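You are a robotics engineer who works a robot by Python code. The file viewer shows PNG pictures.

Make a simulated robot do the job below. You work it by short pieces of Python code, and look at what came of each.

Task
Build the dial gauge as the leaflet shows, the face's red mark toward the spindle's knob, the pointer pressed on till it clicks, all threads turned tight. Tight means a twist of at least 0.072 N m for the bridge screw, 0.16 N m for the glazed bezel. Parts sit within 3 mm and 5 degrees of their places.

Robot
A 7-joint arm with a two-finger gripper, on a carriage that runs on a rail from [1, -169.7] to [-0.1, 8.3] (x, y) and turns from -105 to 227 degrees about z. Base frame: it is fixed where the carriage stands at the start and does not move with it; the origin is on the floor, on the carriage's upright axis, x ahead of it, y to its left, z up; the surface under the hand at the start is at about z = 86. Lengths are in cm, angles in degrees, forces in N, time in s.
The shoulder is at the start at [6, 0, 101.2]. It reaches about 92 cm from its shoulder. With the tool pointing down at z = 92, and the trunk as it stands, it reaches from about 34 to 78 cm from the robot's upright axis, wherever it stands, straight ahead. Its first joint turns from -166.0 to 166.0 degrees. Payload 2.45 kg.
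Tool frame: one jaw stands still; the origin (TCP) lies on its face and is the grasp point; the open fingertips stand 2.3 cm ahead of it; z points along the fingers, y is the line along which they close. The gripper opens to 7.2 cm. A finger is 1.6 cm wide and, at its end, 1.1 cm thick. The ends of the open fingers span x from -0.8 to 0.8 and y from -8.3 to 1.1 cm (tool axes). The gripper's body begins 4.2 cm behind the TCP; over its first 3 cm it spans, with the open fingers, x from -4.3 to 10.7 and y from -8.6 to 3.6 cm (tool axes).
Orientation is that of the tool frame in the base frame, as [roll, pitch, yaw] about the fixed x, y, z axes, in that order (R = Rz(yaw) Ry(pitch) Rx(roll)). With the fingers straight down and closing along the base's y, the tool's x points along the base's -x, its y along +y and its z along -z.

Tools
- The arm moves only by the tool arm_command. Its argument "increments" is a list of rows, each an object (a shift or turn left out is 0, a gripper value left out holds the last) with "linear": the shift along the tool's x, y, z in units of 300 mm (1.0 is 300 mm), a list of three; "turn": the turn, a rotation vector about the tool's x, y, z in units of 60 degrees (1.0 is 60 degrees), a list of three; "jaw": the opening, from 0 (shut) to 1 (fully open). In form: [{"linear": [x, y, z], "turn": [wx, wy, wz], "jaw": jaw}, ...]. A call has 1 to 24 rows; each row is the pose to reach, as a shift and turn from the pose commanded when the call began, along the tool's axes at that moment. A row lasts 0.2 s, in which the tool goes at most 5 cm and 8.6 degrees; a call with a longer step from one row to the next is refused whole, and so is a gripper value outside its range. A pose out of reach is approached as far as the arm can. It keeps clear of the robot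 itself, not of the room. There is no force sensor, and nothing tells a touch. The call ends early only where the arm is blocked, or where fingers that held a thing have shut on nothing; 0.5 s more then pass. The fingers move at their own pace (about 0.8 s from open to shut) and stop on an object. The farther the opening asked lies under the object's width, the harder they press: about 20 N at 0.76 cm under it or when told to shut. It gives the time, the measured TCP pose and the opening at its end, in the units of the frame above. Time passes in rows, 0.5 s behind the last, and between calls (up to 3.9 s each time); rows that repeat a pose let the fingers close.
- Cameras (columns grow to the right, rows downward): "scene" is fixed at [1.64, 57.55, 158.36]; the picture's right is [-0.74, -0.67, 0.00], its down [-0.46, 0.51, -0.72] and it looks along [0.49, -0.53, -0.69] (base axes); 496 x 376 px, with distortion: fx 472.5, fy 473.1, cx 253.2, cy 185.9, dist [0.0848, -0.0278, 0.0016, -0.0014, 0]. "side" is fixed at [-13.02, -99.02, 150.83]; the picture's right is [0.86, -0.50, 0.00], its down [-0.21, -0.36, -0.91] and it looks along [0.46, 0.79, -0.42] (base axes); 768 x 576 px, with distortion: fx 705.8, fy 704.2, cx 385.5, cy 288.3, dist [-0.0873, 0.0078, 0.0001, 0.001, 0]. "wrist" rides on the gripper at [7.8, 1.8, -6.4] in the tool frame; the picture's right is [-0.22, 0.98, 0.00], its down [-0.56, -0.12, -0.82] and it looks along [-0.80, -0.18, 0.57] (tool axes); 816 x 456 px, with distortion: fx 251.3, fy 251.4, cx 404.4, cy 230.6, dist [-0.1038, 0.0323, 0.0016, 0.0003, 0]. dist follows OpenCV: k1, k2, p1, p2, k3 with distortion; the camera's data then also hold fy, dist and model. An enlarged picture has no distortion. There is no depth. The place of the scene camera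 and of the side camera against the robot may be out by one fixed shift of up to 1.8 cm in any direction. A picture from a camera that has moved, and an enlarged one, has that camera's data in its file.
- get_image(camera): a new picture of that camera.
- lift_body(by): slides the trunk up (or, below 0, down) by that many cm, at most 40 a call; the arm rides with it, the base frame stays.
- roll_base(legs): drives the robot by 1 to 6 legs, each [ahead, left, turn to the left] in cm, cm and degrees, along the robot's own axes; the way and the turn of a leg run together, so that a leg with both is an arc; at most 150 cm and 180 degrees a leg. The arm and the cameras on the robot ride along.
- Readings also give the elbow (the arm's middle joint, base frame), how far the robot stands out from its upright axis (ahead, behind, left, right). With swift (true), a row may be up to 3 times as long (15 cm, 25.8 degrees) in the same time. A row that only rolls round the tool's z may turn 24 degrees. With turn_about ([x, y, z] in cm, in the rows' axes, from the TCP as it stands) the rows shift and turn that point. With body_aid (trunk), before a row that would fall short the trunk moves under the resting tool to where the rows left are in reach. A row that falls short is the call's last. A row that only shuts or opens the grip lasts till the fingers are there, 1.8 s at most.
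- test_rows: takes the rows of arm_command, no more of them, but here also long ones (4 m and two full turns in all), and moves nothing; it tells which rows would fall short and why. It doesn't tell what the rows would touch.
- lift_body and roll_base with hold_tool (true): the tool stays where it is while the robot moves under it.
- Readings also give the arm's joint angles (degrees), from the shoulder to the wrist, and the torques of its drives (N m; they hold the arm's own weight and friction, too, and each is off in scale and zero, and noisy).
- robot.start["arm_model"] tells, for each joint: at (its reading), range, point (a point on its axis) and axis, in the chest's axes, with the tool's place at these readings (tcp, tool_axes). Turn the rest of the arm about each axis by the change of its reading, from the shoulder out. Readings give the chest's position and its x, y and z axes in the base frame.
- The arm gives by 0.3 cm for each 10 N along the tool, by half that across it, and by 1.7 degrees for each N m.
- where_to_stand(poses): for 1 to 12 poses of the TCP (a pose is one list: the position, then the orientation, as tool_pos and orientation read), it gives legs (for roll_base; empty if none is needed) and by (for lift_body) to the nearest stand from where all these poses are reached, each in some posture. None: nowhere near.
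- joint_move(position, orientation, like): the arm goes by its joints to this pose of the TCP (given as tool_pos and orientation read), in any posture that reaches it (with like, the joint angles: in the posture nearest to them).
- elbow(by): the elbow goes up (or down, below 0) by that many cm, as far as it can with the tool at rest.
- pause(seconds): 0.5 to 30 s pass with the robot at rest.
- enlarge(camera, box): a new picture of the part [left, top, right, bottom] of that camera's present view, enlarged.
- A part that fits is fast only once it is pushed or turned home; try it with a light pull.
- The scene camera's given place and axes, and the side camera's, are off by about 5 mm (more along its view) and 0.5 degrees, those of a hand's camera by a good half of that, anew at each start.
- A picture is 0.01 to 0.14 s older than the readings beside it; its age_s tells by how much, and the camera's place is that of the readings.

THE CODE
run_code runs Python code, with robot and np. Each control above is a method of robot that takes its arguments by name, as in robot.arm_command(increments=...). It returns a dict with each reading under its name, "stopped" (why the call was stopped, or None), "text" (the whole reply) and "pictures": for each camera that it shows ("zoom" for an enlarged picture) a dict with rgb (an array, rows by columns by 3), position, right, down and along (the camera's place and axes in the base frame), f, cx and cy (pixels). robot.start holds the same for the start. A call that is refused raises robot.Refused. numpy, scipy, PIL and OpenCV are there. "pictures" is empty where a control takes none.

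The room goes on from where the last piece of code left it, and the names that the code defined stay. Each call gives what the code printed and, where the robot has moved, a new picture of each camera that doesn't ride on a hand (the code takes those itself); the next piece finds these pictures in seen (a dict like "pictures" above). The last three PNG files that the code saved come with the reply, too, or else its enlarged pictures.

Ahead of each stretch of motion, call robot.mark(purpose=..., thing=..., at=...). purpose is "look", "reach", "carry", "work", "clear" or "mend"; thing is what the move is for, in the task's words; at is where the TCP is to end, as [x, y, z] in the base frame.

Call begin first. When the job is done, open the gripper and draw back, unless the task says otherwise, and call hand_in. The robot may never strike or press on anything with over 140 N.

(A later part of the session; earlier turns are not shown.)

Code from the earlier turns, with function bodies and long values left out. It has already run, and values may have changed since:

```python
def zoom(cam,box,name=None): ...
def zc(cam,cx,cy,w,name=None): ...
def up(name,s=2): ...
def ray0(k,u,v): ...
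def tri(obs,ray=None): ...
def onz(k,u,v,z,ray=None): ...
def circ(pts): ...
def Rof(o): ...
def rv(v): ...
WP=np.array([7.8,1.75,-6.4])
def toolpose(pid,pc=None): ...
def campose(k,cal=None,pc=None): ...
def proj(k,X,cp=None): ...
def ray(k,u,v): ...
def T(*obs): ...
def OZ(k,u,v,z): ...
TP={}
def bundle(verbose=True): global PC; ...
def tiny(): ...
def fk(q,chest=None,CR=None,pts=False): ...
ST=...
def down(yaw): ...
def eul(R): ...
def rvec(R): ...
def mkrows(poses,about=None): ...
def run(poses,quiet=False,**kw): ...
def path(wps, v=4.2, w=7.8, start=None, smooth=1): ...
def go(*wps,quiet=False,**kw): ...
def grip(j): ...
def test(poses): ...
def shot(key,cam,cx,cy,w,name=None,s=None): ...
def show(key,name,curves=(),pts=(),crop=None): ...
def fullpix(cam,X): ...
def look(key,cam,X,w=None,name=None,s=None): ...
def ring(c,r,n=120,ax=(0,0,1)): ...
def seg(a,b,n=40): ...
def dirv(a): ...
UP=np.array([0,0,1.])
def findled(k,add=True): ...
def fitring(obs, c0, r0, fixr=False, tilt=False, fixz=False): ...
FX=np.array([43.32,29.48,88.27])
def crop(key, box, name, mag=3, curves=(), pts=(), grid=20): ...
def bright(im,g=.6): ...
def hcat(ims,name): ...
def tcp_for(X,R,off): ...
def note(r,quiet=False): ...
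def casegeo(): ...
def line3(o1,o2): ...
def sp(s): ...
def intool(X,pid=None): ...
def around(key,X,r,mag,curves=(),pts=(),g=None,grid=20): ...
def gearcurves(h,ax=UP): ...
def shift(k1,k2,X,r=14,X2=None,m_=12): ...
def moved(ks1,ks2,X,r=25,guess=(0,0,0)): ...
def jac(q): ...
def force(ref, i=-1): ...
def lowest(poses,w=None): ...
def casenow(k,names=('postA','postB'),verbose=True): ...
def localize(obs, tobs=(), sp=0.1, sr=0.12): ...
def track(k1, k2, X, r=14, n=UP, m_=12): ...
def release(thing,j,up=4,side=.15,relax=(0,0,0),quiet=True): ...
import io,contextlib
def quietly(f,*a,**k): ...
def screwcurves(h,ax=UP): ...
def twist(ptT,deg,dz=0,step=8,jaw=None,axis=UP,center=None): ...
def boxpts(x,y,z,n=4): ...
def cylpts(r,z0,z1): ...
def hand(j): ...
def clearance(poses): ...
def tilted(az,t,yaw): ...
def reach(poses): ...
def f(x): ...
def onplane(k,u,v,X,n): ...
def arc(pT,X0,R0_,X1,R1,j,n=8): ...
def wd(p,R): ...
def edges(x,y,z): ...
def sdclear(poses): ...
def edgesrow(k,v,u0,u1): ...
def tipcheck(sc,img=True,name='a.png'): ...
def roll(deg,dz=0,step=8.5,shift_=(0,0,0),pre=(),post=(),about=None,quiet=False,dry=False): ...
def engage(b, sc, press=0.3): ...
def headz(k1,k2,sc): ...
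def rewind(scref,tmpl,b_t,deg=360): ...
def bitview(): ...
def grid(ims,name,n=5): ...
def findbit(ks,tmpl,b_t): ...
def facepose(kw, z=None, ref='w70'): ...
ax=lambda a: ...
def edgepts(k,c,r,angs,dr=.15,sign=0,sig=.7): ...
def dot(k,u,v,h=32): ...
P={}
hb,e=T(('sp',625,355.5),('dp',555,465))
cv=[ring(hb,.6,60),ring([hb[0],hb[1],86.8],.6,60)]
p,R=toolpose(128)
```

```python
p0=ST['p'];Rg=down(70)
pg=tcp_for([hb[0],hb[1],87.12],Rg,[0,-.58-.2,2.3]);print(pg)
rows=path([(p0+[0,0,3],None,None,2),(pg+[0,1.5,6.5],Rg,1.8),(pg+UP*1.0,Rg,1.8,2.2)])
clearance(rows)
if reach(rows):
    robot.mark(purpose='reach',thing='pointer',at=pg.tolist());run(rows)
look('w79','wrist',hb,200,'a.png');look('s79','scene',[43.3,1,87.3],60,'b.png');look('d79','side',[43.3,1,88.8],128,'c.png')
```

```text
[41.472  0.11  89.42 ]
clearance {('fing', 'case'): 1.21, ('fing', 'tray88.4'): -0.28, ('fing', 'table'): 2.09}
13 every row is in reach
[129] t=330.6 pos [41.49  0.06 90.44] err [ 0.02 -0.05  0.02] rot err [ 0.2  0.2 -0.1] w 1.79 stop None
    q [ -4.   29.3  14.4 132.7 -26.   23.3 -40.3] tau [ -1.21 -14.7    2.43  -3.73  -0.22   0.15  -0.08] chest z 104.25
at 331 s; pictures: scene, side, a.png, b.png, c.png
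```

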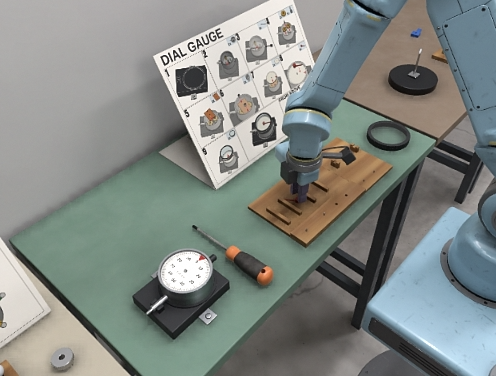

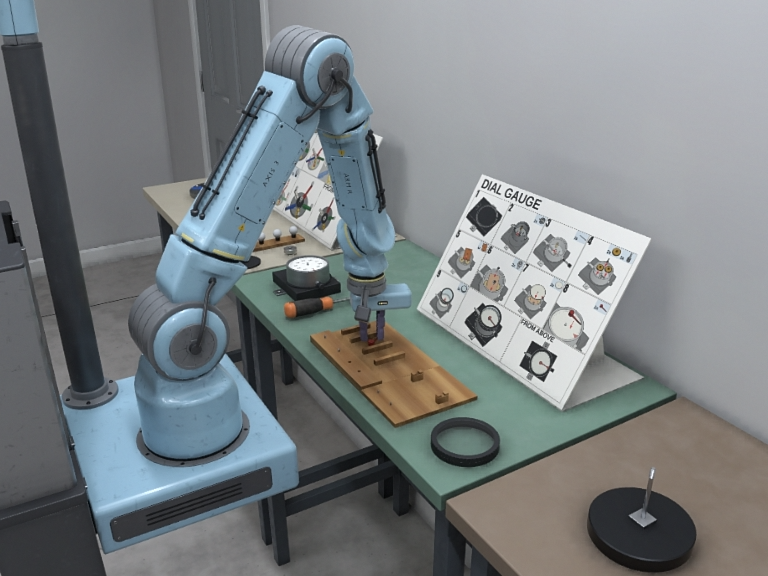

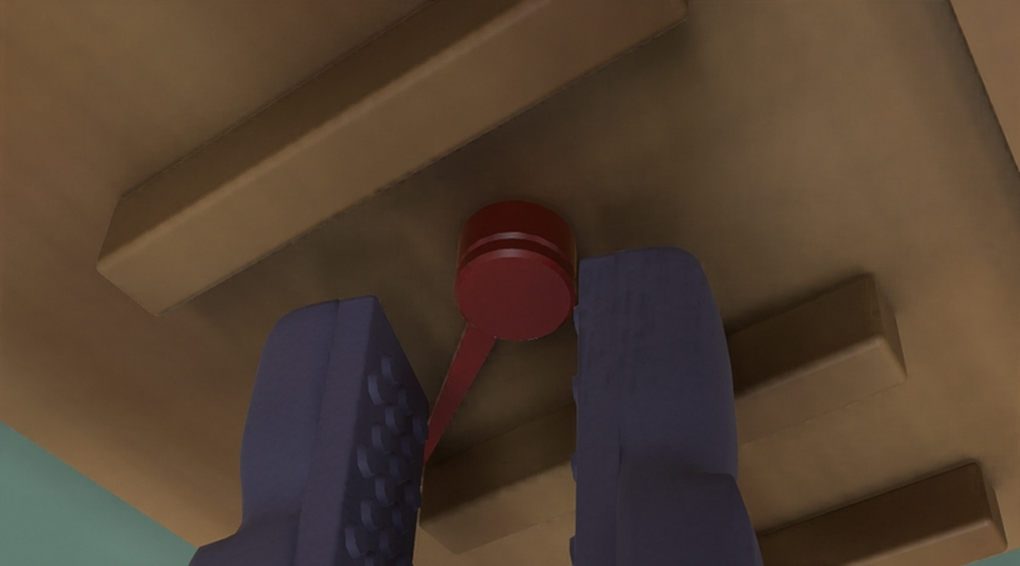

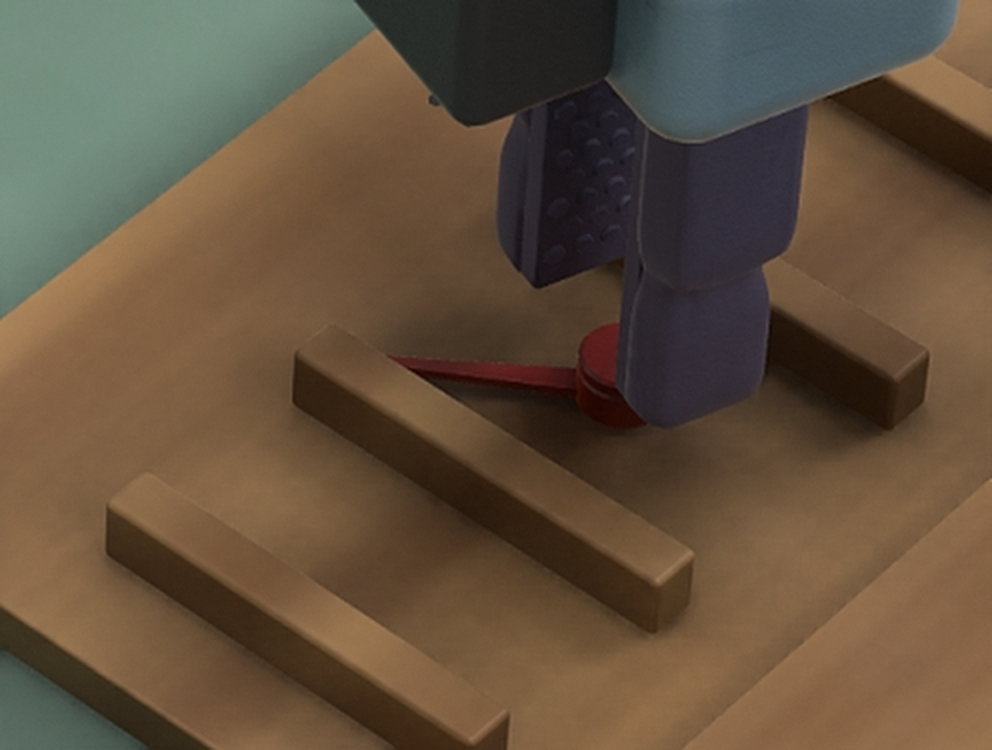

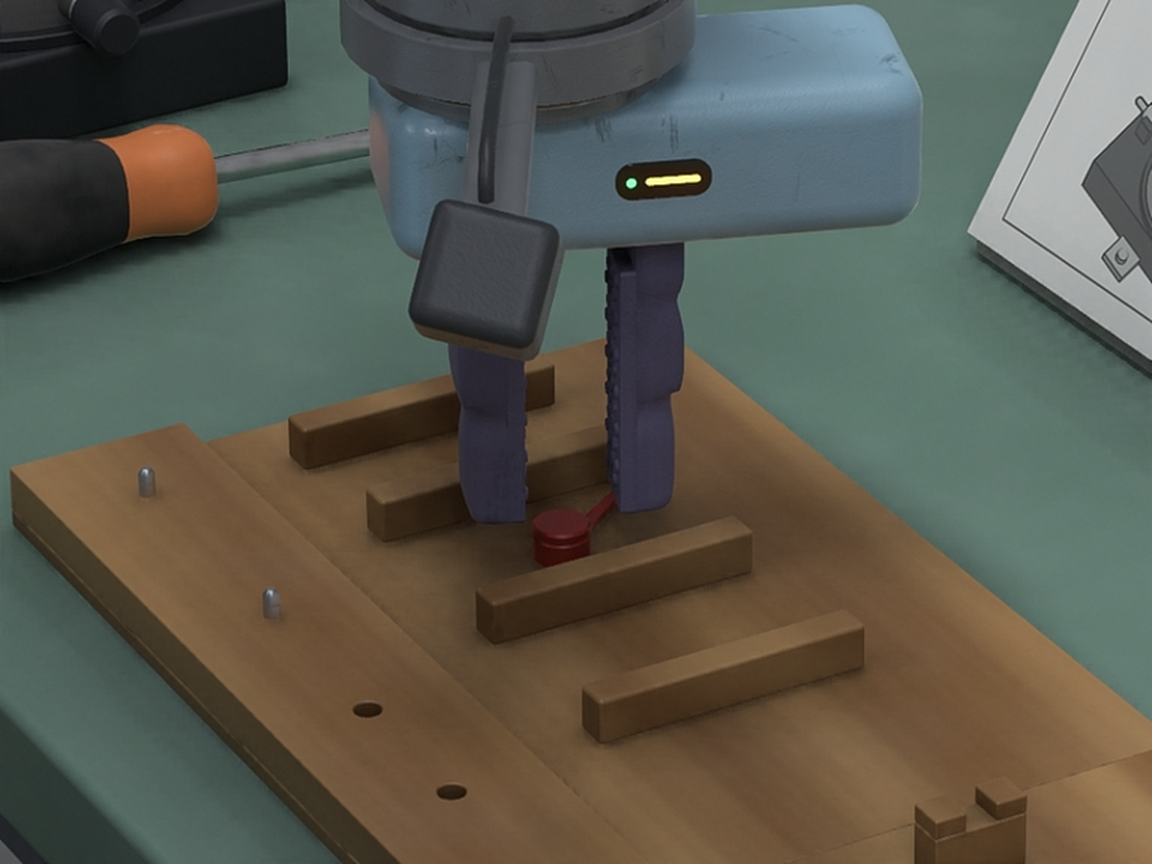

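```python
uv=findled('d79',False)
localize([('w79',hb,514.5,297)],[('d79',TP['led'],*uv),('d79',TP['f+'],525,521),('d79',[.76,-1.85,2.29],621,512),('s79',[-.74,-1.85,2.3],538,288)])
print(intool(hb),toolpose(129)[0]);tiny()
```

```text
led d79 [630.896 182.852] pred [632.259 181.965]
loc [-0.027 -0.014 -0.008 -0.012 -0.023 -0.003] res [ 0.3  0.   0.3  0.   0.4 -0.5 -0.9  0.2  0.   0.1] vs cmd [-0.01  -0.065  0.012]
[-0.061 -0.781  2.871] [41.463  0.046 90.432]
at 331 s; pictures: t.png
```

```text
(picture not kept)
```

```python
p=ST['p']+ST['R']@[-.06,-.07,1.01]
run(path([(p,None,None,.5)])+[(p,ST['R'],None),(p,ST['R'],0.3)])
look('w80','wrist',hb,200,'a.png');look('s80','scene',[43.3,1,87.3],60,'b.png');look('d80','side',[43.3,1,88.8],128,'c.png')
```

```text
[130] t=332.0 pos [41.6   0.06 89.56] err [ 0.04 -0.08  0.15] rot err [ 0.1  0.3 -0.1] w 1.1 stop None
    q [ -4.9  30.7  13.1 132.7 -26.4  21.4 -39. ] tau [ -0.88 -14.33   2.76  -3.56  -0.07   0.16  -0.16] chest z 104.25
at 332 s; pictures: scene, side, a.png, b.png, c.png
```

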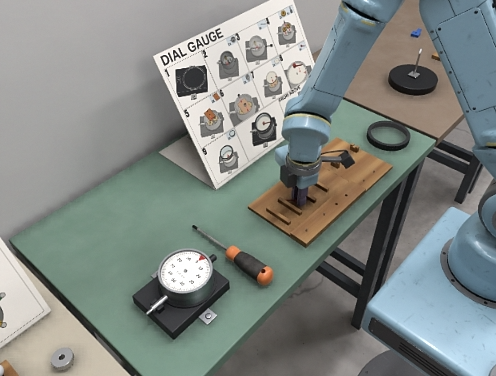

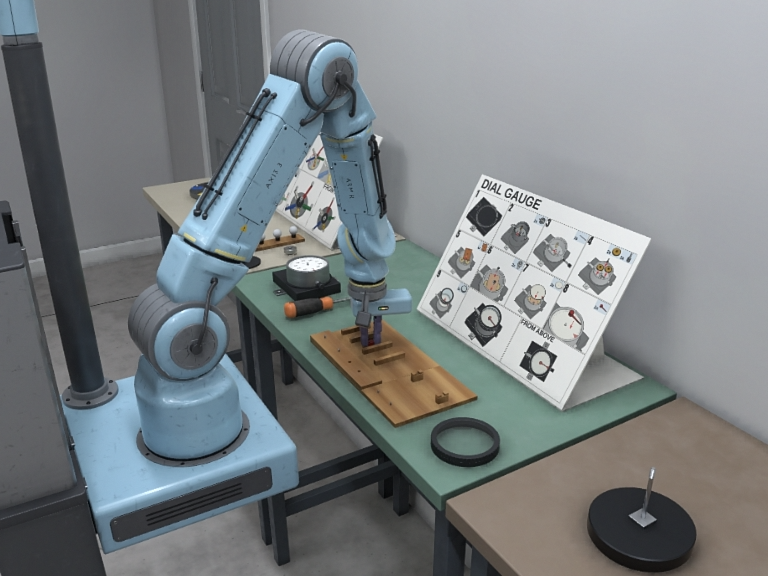

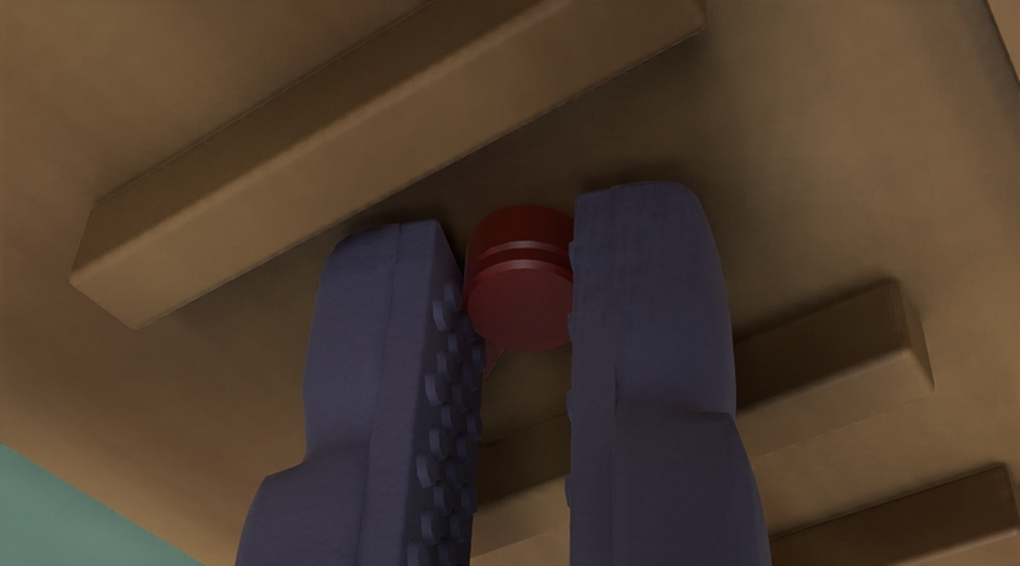

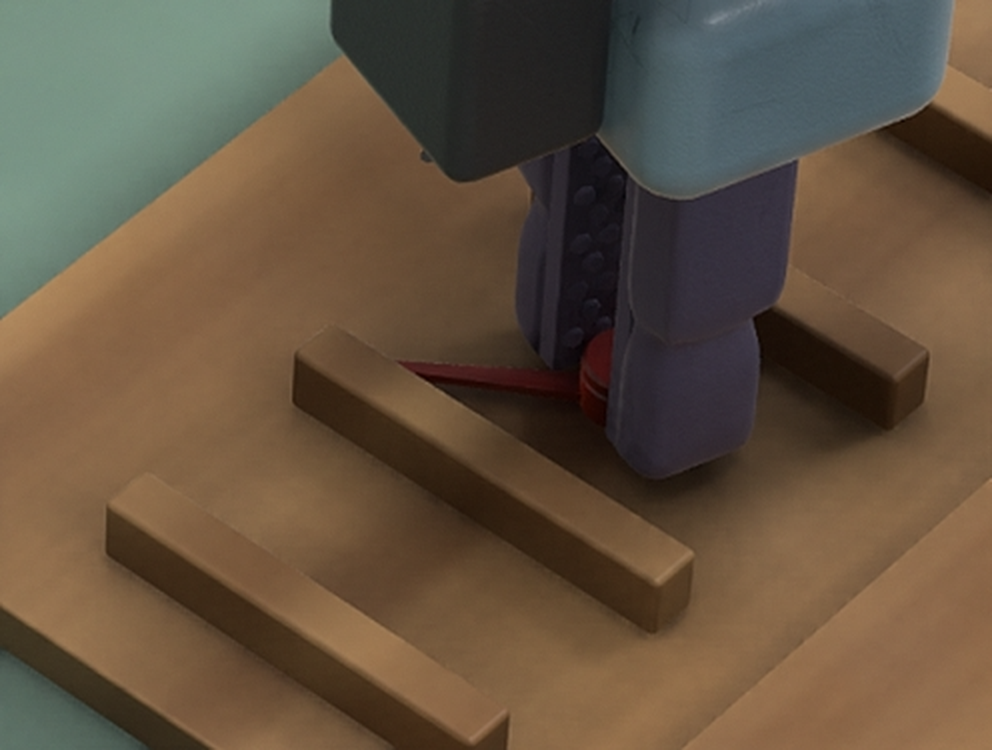

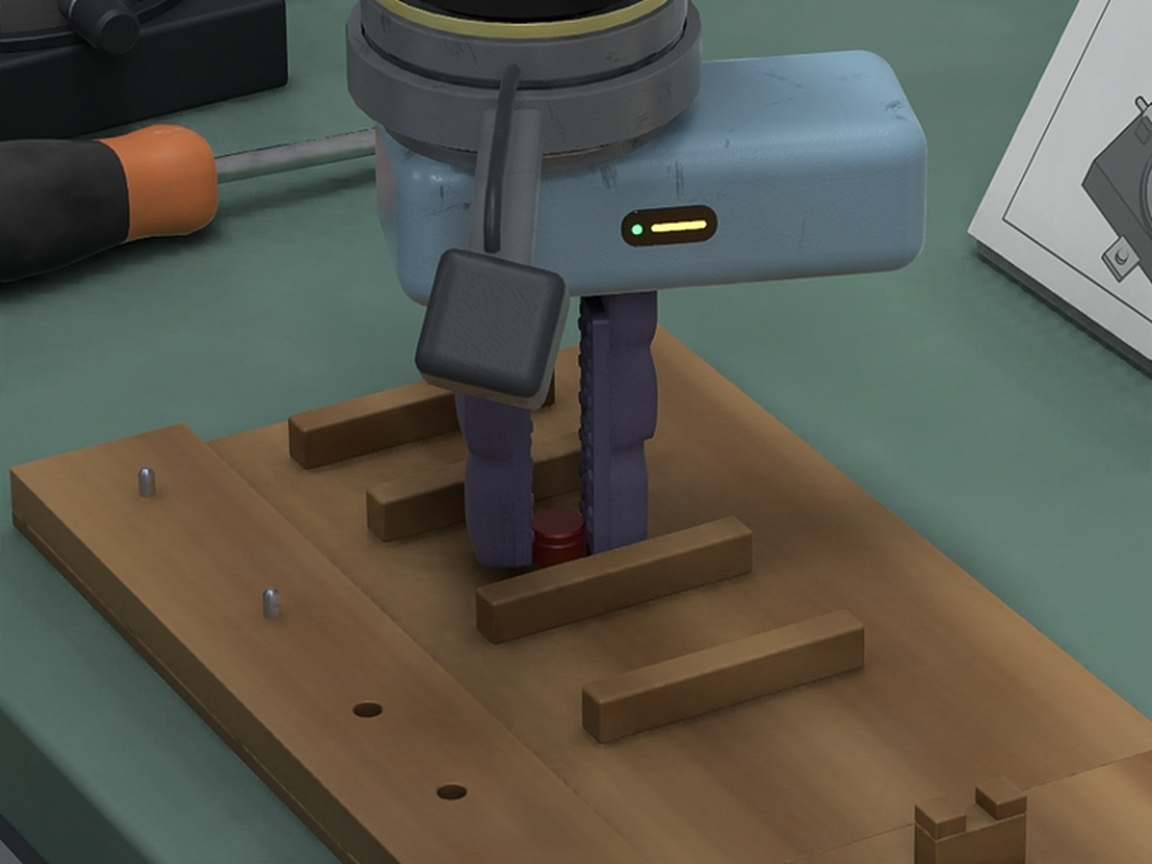

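```python
b=OZ('s80',410,367,87.0);b2=OZ('s80',575,381,87.0);nd=np.degrees(np.arctan2(*(b-b2)[[1,0]]));print(nd)
hT=np.array([0,-.55,2.62]);PIN=np.array([43.34,29.545,92.25])
yw=70+(269.3-360-nd);print(yw);Rp=down(yw);p0=ST['p']
pp=tcp_for(PIN,Rp,hT)
rows=path([(p0+[0,0,2.0],None,None,1.2),(p0+[.2,4,7],down(54),None),(pp+[0,-1.5,2.8],rv([0,0,4])@Rp,None),(pp+UP*1.0,Rp,None,1.5)])
clearance(rows)
if reach(rows):
    robot.mark(purpose='carry',thing='pointer',at=(pp-UP*.4).tolist());run(rows)
look('w81','wrist',PIN+UP*.7,200,'a.png');look('s81','scene',FX+UP*2.5,82,'b.png');look('d81','side',FX+UP*3,128,'c.png')
```

```text
35.25632664645905
-55.95632664645905
clearance {('fing', 'table'): 1.73, ('fing', 'tray88.4'): -0.64, ('fing', 'case'): 1.44}
20 every row is in reach
[131] t=336.6 pos [43.85 29.7  95.73] err [ 0.05 -0.15 -0.14] rot err [-0.1  0.   0.2] w 1.1 stop None
    q [-55.3  39.8 -13.3  94.   -3.5  55.6  78.2] tau [ -0.79 -19.85   0.2   -6.55  -0.09   0.39  -0.19] chest z 104.25
at 337 s; pictures: scene, side, a.png, b.png, c.png
```

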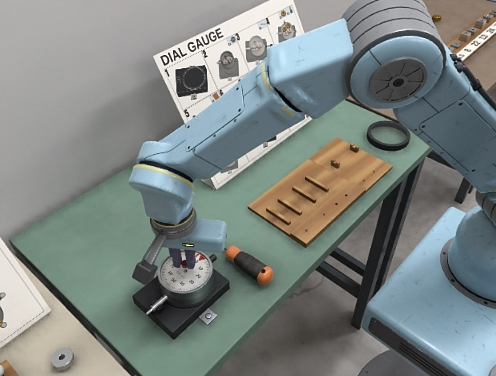

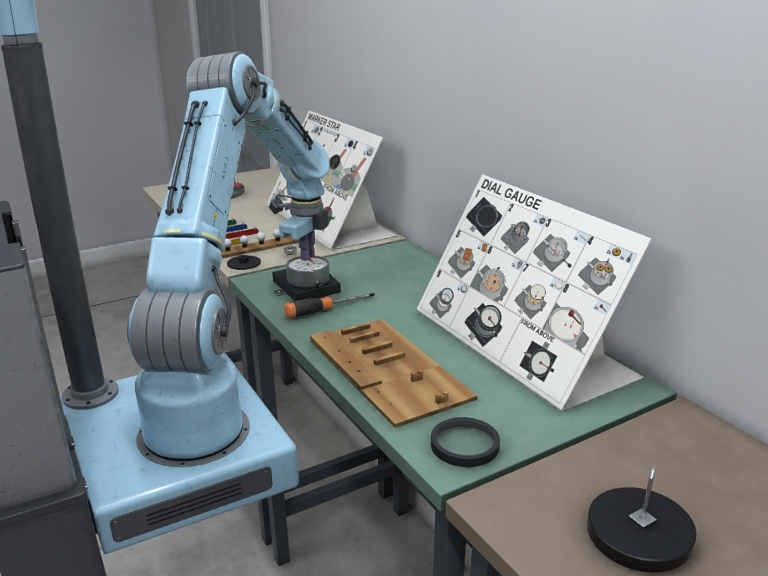

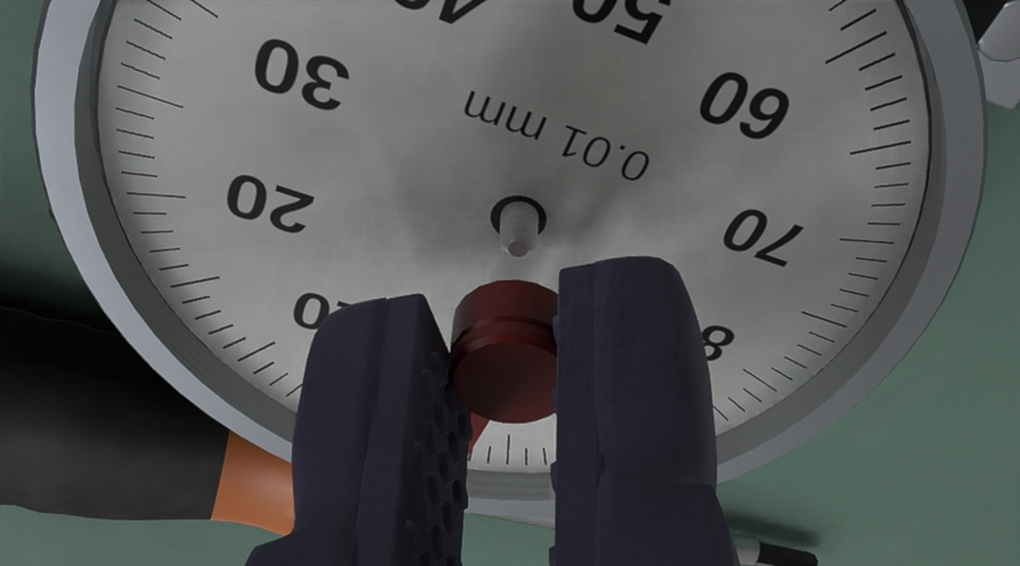

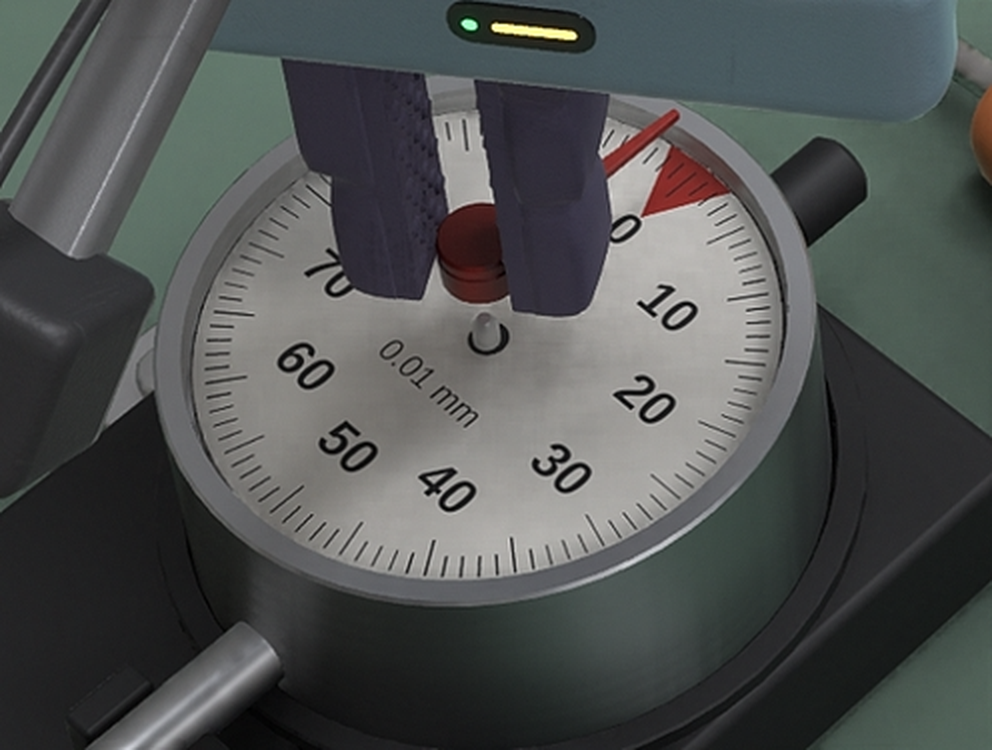

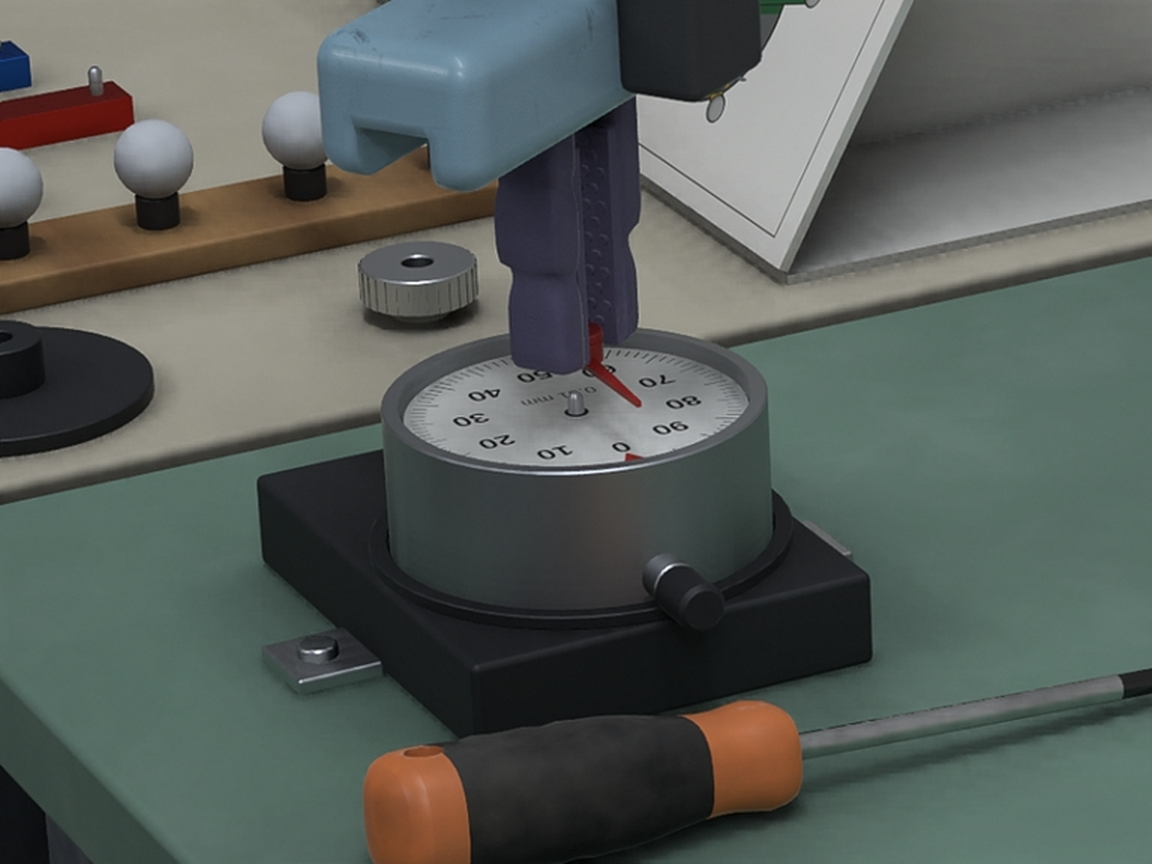

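```python
uv=findled('s81',False)
PIN,e=T(('s81',484.5,318),('d81',575.5,393));
localize([('w81',PIN,518,248.5),('w81',P['c'],518.5,218.5),('w81',P['30'],301.5,75),('w81',P['60'],744,105.5),('w81',P['20'],270,203.5),('w81',P['70'],762.5,236)],[('s81',TP['led'],*uv),('s81',TP['f+'],421,299.5),('s81',[.76,-1.16,2.29],513,311)])
hbt,e=T(('w81',509,384),('s81',480,236));print(hbt,e,intool(hbt),intool(PIN))
tp,e=T(('s81',676,112),('d81',639,405));print(tp,e,np.degrees(np.arctan2(*(tp-hbt)[[1,0]])),np.linalg.norm((tp-hbt)[:2]))
def hubcv(h): return [ring(h-UP*.04,.58,70),ring(h-UP*.72,.58,70)]
hcat([around('w81',hbt-UP*.3,90,3,hubcv(hbt),g=.6),around('s81',hbt-UP*.3,67,4,hubcv(hbt),g=.6),around('d81',hbt-UP*.3,45,6,hubcv(hbt),g=.6)],'a.png')
```

```text
led s81 [469.043  24.224] pred [471.226  17.812]
loc [-0.025  0.055 -0.033 -0.054 -0.028  0.003] res [ 0.1  0.7  0.2  0.4 -0.8  0.2  0.9  0.   0.2 -0.3 -0.  -0.6  0.3 -0.5  1.2  0.4 -2.  -0.5] vs cmd [ 0.029 -0.098 -0.173]
[43.362 29.379 93.919] [0.002, 0.002] [-0.046 -0.591  1.779] [ 0.107 -0.509  3.459]
[43.316 25.791 93.299] [0.008, 0.008] -90.7349976185514 3.5881287471893573
at 337 s; pictures: a.png
```

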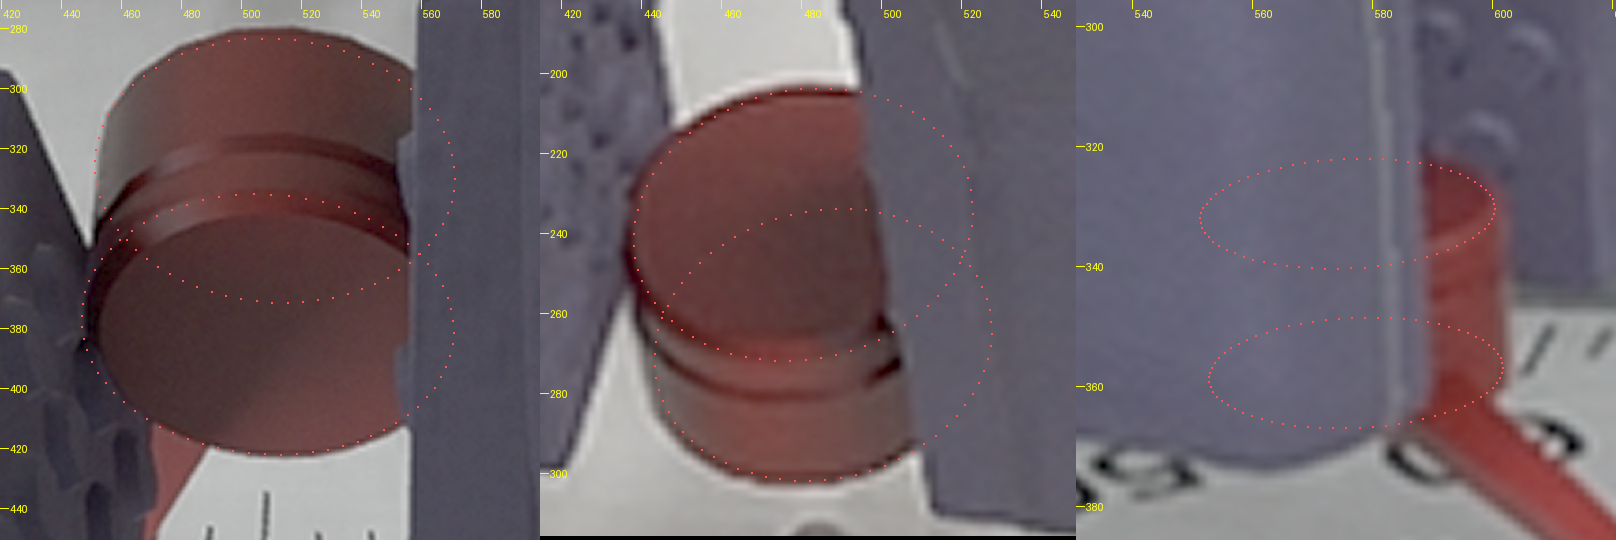

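```python
hbt=np.array([43.378,29.375,93.92]);hT=intool(hbt)
p=ST['p'];R=ST['R']
run([(p+[-.035,.15,-.25],R,None),(p+[-.035,.15,-.55],R,None),(p+[-.035,.15,-.75],R,None)])
def ptrshots(n):
    shot(f'w{n}','wrist',*WP,200);look(f's{n}','scene',FX+UP*2.5,82);look(f'd{n}','side',FX+UP*3,128)
    uv=findled(f's{n}',False)
    localize([track('w81',f'w{n}',P[k],r=24,m_=30) for k in ['30','60','20','70']],[(f's{n}',TP['led'],*(uv+[.4,-.6]))])
    pc,Rc=toolpose(ST['pid']);h=pc+Rc@hT;print('hub top (if not slipped)',h,'vs pin',h-PIN)
    print('needle',moved(('s81','d81'),(f's{n}',f'd{n}'),tp+[0,.3,0],r=6,guess=h-hbt))
    hcat([around(f'w{n}',h-UP*.3,90,3,hubcv(h),g=.6),around(f's{n}',h-UP*.3,67,4,hubcv(h),g=.6),around(f'd{n}',h+[0,-1.5,-.5],67,4,hubcv(h),[tp+h-hbt],g=.6)],'a.png')
    return h
WP=fullpix('wrist',toolpose(ST['pid'])[0]+ST['R']@[.1,-.5,2.76])
h=ptrshots(82)
```

```text
[132] t=337.6 pos [43.82 29.84 95.26] err [ 0.06 -0.16  0.14] rot err [-0.1  0.   0.5] w 1.1 stop None
    q [-55.3  40.4 -13.1  94.2  -3.   54.6  78.5] tau [ -0.63 -19.7    0.4   -6.27   0.     0.27  -0.13] chest z 104.25
led s82 [473.004  65.036] pred [469.406  48.855]
Traceback (most recent call last):
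  File "code126", line 7, in ptrshots
    localize([track('w81',f'w{n}',P[k],r=24,m_=30) for k in ['30','60','20','70']],[(f's{n}',TP['led'],*(uv+[.4,-.6]))])
              ~~~~~^^^^^^^^^^^^^^^^^^^^^^^^^^^^^^^
  File "code50", line 7, in track
    z1,z2=Z[k1],Z[k2];u2=proj(k2,X);s=z2['s'];N=r+m_
                         ~~~~^^^^^^
  File "code10", line 38, in proj
    z=Z[k];p,R=cp or campose(k); q=(np.asarray(X,float)-p)@R
                     ~~~~~~~^^^
  File "code10", line 35, in campose
    p,R=toolpose(z['pid'],pc); return p+R@(WP+c[:3]),R@rv(c[3:])@WR
                                           ~~^~~~~~
ValueError: operands could not be broadcast together with shapes (2,) (3,)
at 338 s; pictures: scene, side, 515_zoom.png, 516_zoom.png, 517_zoom.png
```

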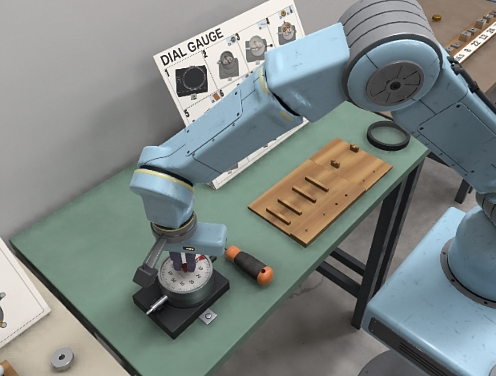

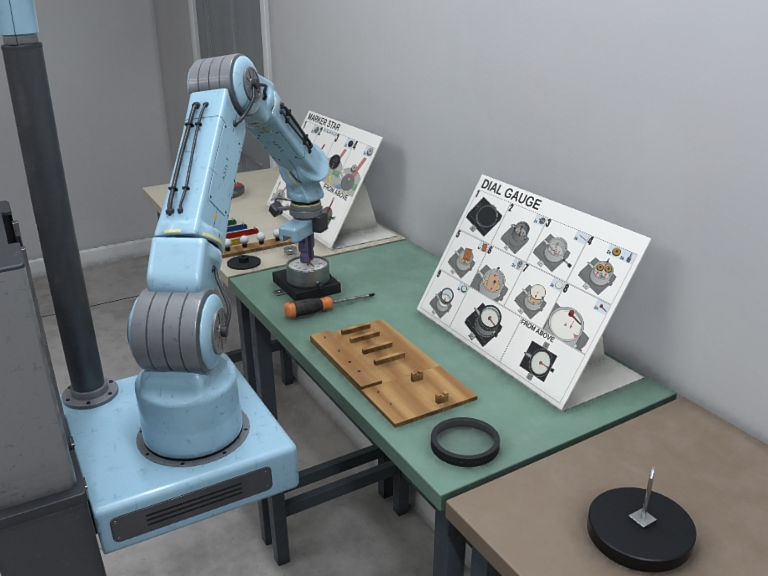

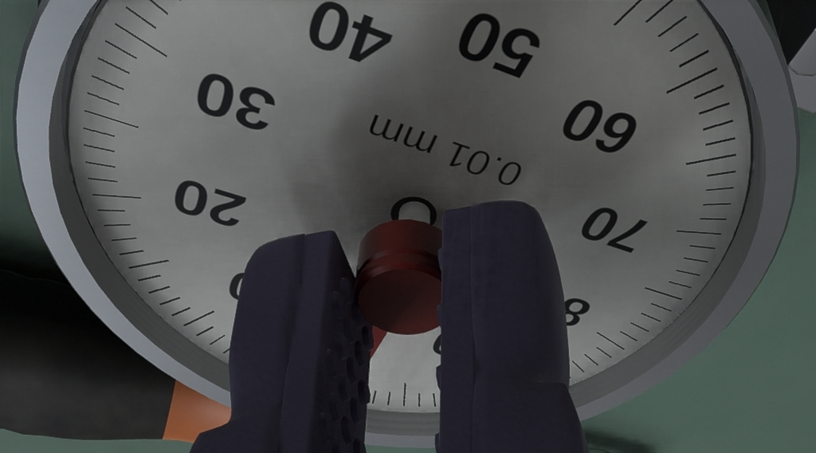

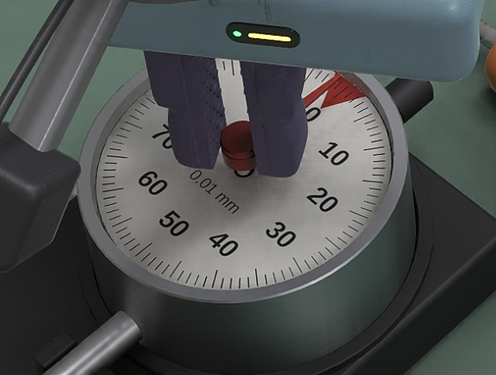

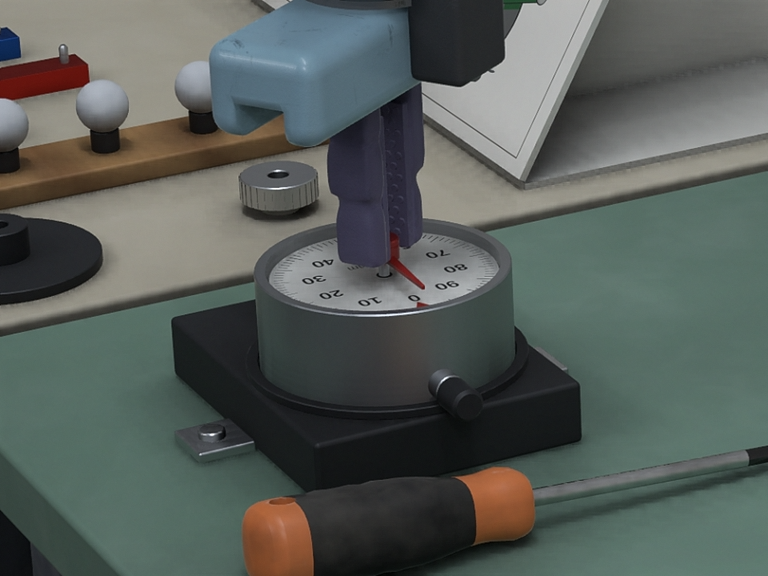

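```python
import linecache,re
WPX=WP
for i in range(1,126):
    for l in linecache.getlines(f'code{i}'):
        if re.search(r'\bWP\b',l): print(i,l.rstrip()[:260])
import types
used=set()
def names(co):
    import dis
    s={i.argval for i in dis.get_instructions(co) if i.opname=='LOAD_GLOBAL'}
    for c_ in co.co_consts:
        if isinstance(c_,types.CodeType): s|=names(c_)
    return s
G=globals()
for k,f in list(G.items()):
    if isinstance(f,types.FunctionType) and f.__code__.co_filename.startswith('code'): used|=names(f.__code__)
print(sorted(n for n in used if n in G))
```

```text
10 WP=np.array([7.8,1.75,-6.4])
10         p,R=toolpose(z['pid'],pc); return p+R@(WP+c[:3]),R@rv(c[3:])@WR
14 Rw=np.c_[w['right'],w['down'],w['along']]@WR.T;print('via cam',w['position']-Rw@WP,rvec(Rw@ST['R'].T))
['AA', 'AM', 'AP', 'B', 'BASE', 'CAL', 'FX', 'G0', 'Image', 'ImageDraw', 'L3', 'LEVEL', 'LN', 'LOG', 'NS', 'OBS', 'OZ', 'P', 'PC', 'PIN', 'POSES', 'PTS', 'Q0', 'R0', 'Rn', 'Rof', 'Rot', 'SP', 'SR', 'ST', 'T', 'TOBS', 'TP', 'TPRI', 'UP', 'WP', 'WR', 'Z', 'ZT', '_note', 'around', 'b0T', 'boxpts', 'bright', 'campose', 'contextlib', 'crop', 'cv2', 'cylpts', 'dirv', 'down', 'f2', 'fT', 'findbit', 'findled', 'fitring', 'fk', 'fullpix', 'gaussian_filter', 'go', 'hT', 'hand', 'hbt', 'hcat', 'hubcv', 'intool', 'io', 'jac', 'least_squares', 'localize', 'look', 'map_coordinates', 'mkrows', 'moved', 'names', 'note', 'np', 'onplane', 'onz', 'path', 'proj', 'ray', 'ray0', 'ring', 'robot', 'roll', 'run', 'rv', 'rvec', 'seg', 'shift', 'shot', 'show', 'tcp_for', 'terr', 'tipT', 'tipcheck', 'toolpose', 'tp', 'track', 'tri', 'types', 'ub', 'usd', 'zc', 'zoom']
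at 338 s; pictures: none, as the robot has not moved
```

```python
WP=np.array([7.8,1.75,-6.4]);FP=dict(P)
print([k for k,f in G.items() if isinstance(f,types.FunctionType) and f.__code__.co_filename.startswith('code') and 'P' in names(f.__code__)])
def ptrshots(n):
    shot(f'w{n}','wrist',*WPX,200);look(f's{n}','scene',FX+UP*2.5,82);look(f'd{n}','side',FX+UP*3,128)
    ob=[track('w81',f'w{n}',FP[k],r=24,m_=30) for k in ['30','60','20','70']]
    with contextlib.redirect_stdout(io.StringIO()):
        localize(ob);uv=findled(f's{n}',False)
    localize(ob,[(f's{n}',TP['led'],*(uv+[.3,-.5]))])
    pc,Rc=toolpose(ST['pid']);h=pc+Rc@hT;print('hub top (if not slipped)',h,'vs pin',h-PIN,'moved',h-hbt)
    print('needle moved',moved(('s81','d81'),(f's{n}',f'd{n}'),tp+[0,.3,0],r=6,guess=h-hbt))
    hcat([around(f'w{n}',h-UP*.3,90,3,hubcv(h),g=.6),around(f's{n}',h-UP*.3,67,4,hubcv(h),g=.6),around(f'd{n}',h+[0,-1.5,-.5],67,4,hubcv(h),[tp+h-hbt],g=.6)],'a.png')
    return h
h=ptrshots(82)
```

```text
['ptrshots']
loc [-0.099  0.034 -0.225 -0.026 -0.033 -0.049] res [ 0.5 -0.2 -0.2  0.3  0.2 -0.5 -0.7  0.2  0.1 -0.3] vs cmd [-0.04  -0.129 -0.085]
hub top (if not slipped) [43.276 29.493 93.258] vs pin [-0.067 -0.053  1.02 ] moved [-0.102  0.118 -0.662]
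weak match s81 0.709337055683136 [-18.434  54.324]
needle moved (array([ 0.043,  0.419, -0.852]), [0.018, 0.018])
at 338 s; pictures: a.png
```

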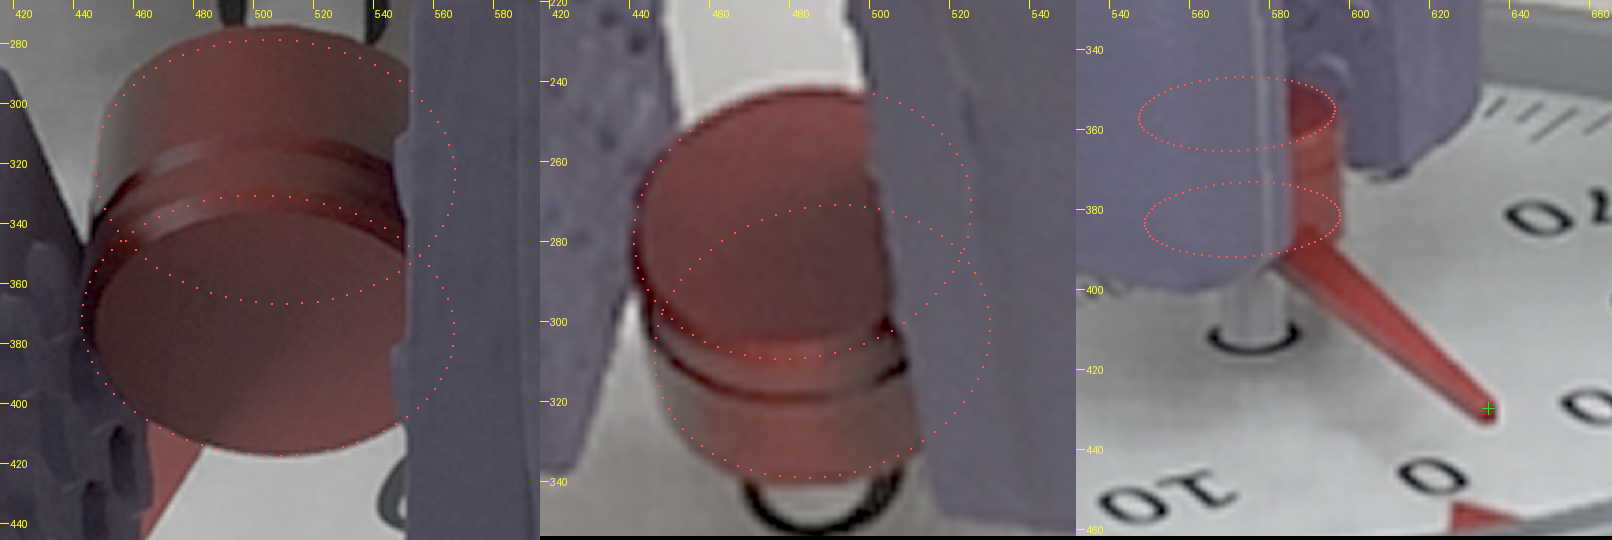

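```python
p=ST['p'];R=ST['R']
run([(p+[.06,.05,-.12],R,None),(p+[.06,.05,-.3],R,None),(p+[.06,.05,-.45],R,None)])
h=ptrshots(83)
```

```text
[133] t=338.5 pos [43.84 29.88 94.63] err [ 0.02 -0.17 -0.04] rot err [-0.1  0.   0.5] w 1.1 stop None
    q [-55.2  41.  -13.   94.1  -2.7  54.1  78.5] tau [ -0.83 -20.37   0.2   -6.15  -0.02   0.23  -0.13] chest z 104.25
loc [-0.016  0.089 -0.114 -0.024 -0.025 -0.049] res [ 0.3 -0.3 -0.1  0.4  0.  -0.4 -0.4  0.3  0.2 -0.2] vs cmd [ 0.004 -0.084 -0.154]
hub top (if not slipped) [43.379 29.588 92.739] vs pin [0.036 0.043 0.501] moved [ 0.001  0.213 -1.181]
weak match s81 0.7363700270652771 [-28.423  78.998]
weak match d81 0.7098246216773987 [-1.231 44.539]
needle moved (array([ 0.158,  0.566, -1.376]), [0.021, 0.021])
at 339 s; pictures: scene, side, a.png
```

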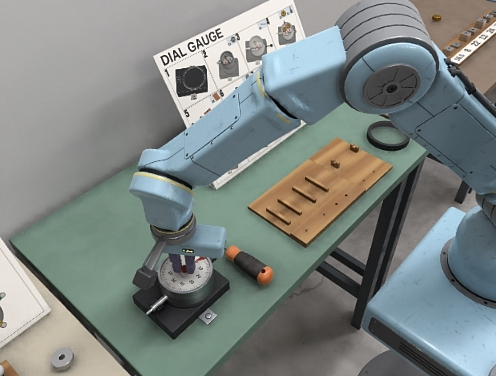

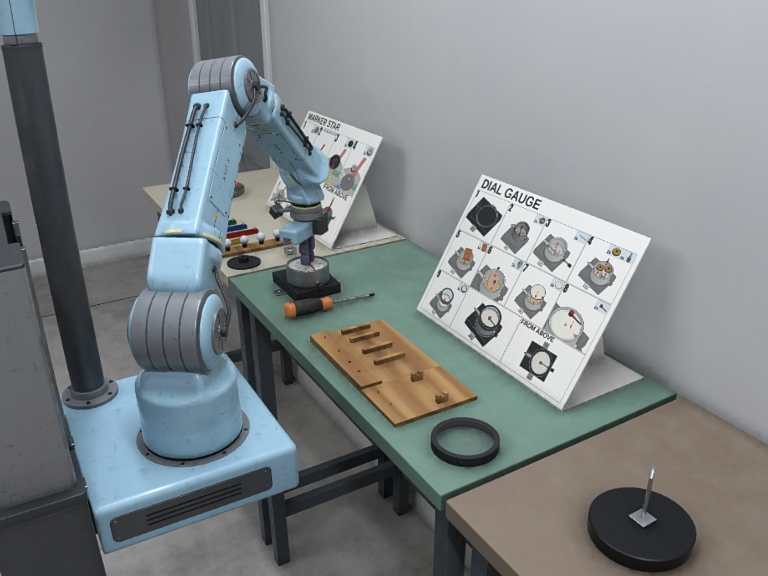

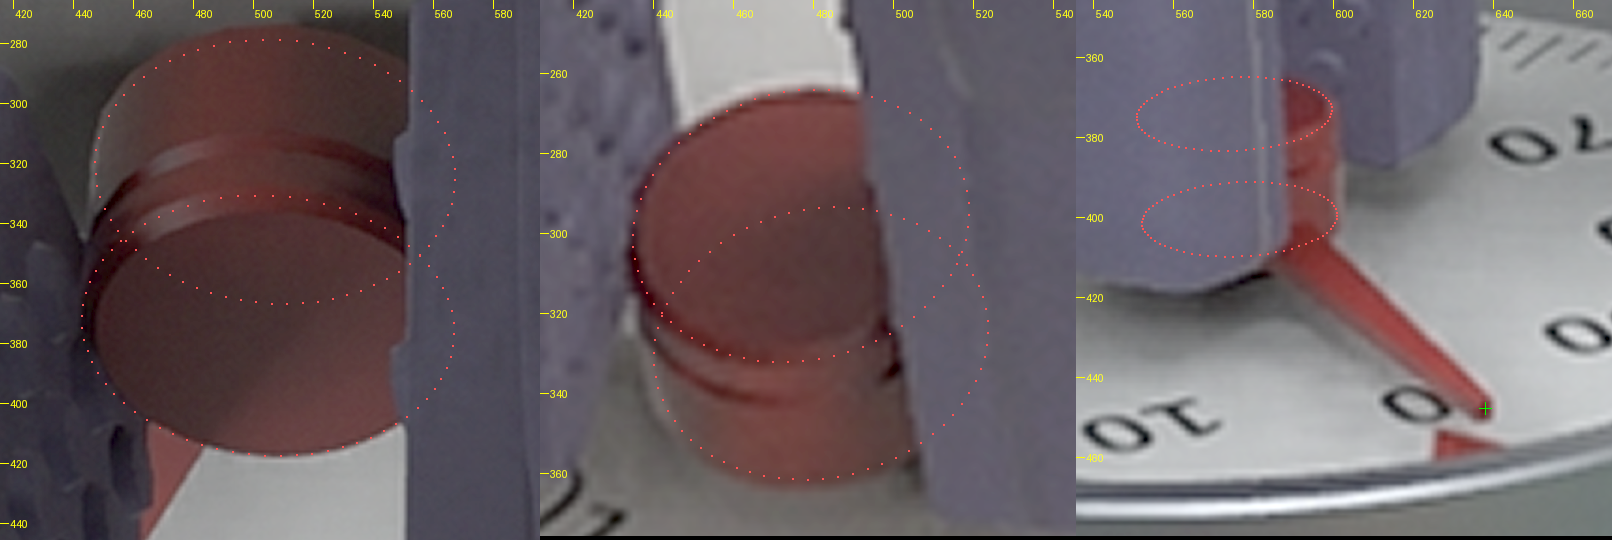

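```python
p=ST['p'];R=ST['R']
robot.mark(purpose='work',thing='pointer',at=(p-UP*.25).tolist())
run([(p+[-.02,-.02,-z],R,None) for z in (.15,.3,.45,.6)])
print(force(132))
h=ptrshots(84)
```

```text
[134] t=339.4 pos [43.84 29.87 94.35] err [ 0.04 -0.16  0.28] rot err [-0.1  0.   0.5] w 1.1 stop None
    q [-55.2  41.1 -13.   94.2  -2.5  53.8  78.6] tau [ -0.29 -15.34   0.56  -4.94  -0.1   -0.1   -0.19] chest z 104.27
[-2.3 -1.4  9.2]
loc [-0.067  0.059  0.022 -0.054  0.015 -0.059] res [ 0.2 -0.2 -0.2  0.4 -0.1 -0.3 -0.5  0.3  0.5 -0.2] vs cmd [-0.028 -0.104  0.302]
hub top (if not slipped) [43.327 29.547 92.595] vs pin [-0.017  0.002  0.357] moved [-0.051  0.172 -1.325]
weak match s81 0.7284125685691833 [-22.988  85.021]
weak match d81 0.6476845145225525 [-19.892  34.346]
needle moved (array([-0.202,  0.739, -1.078]), [0.012, 0.012])
at 340 s; pictures: scene, side, a.png
```

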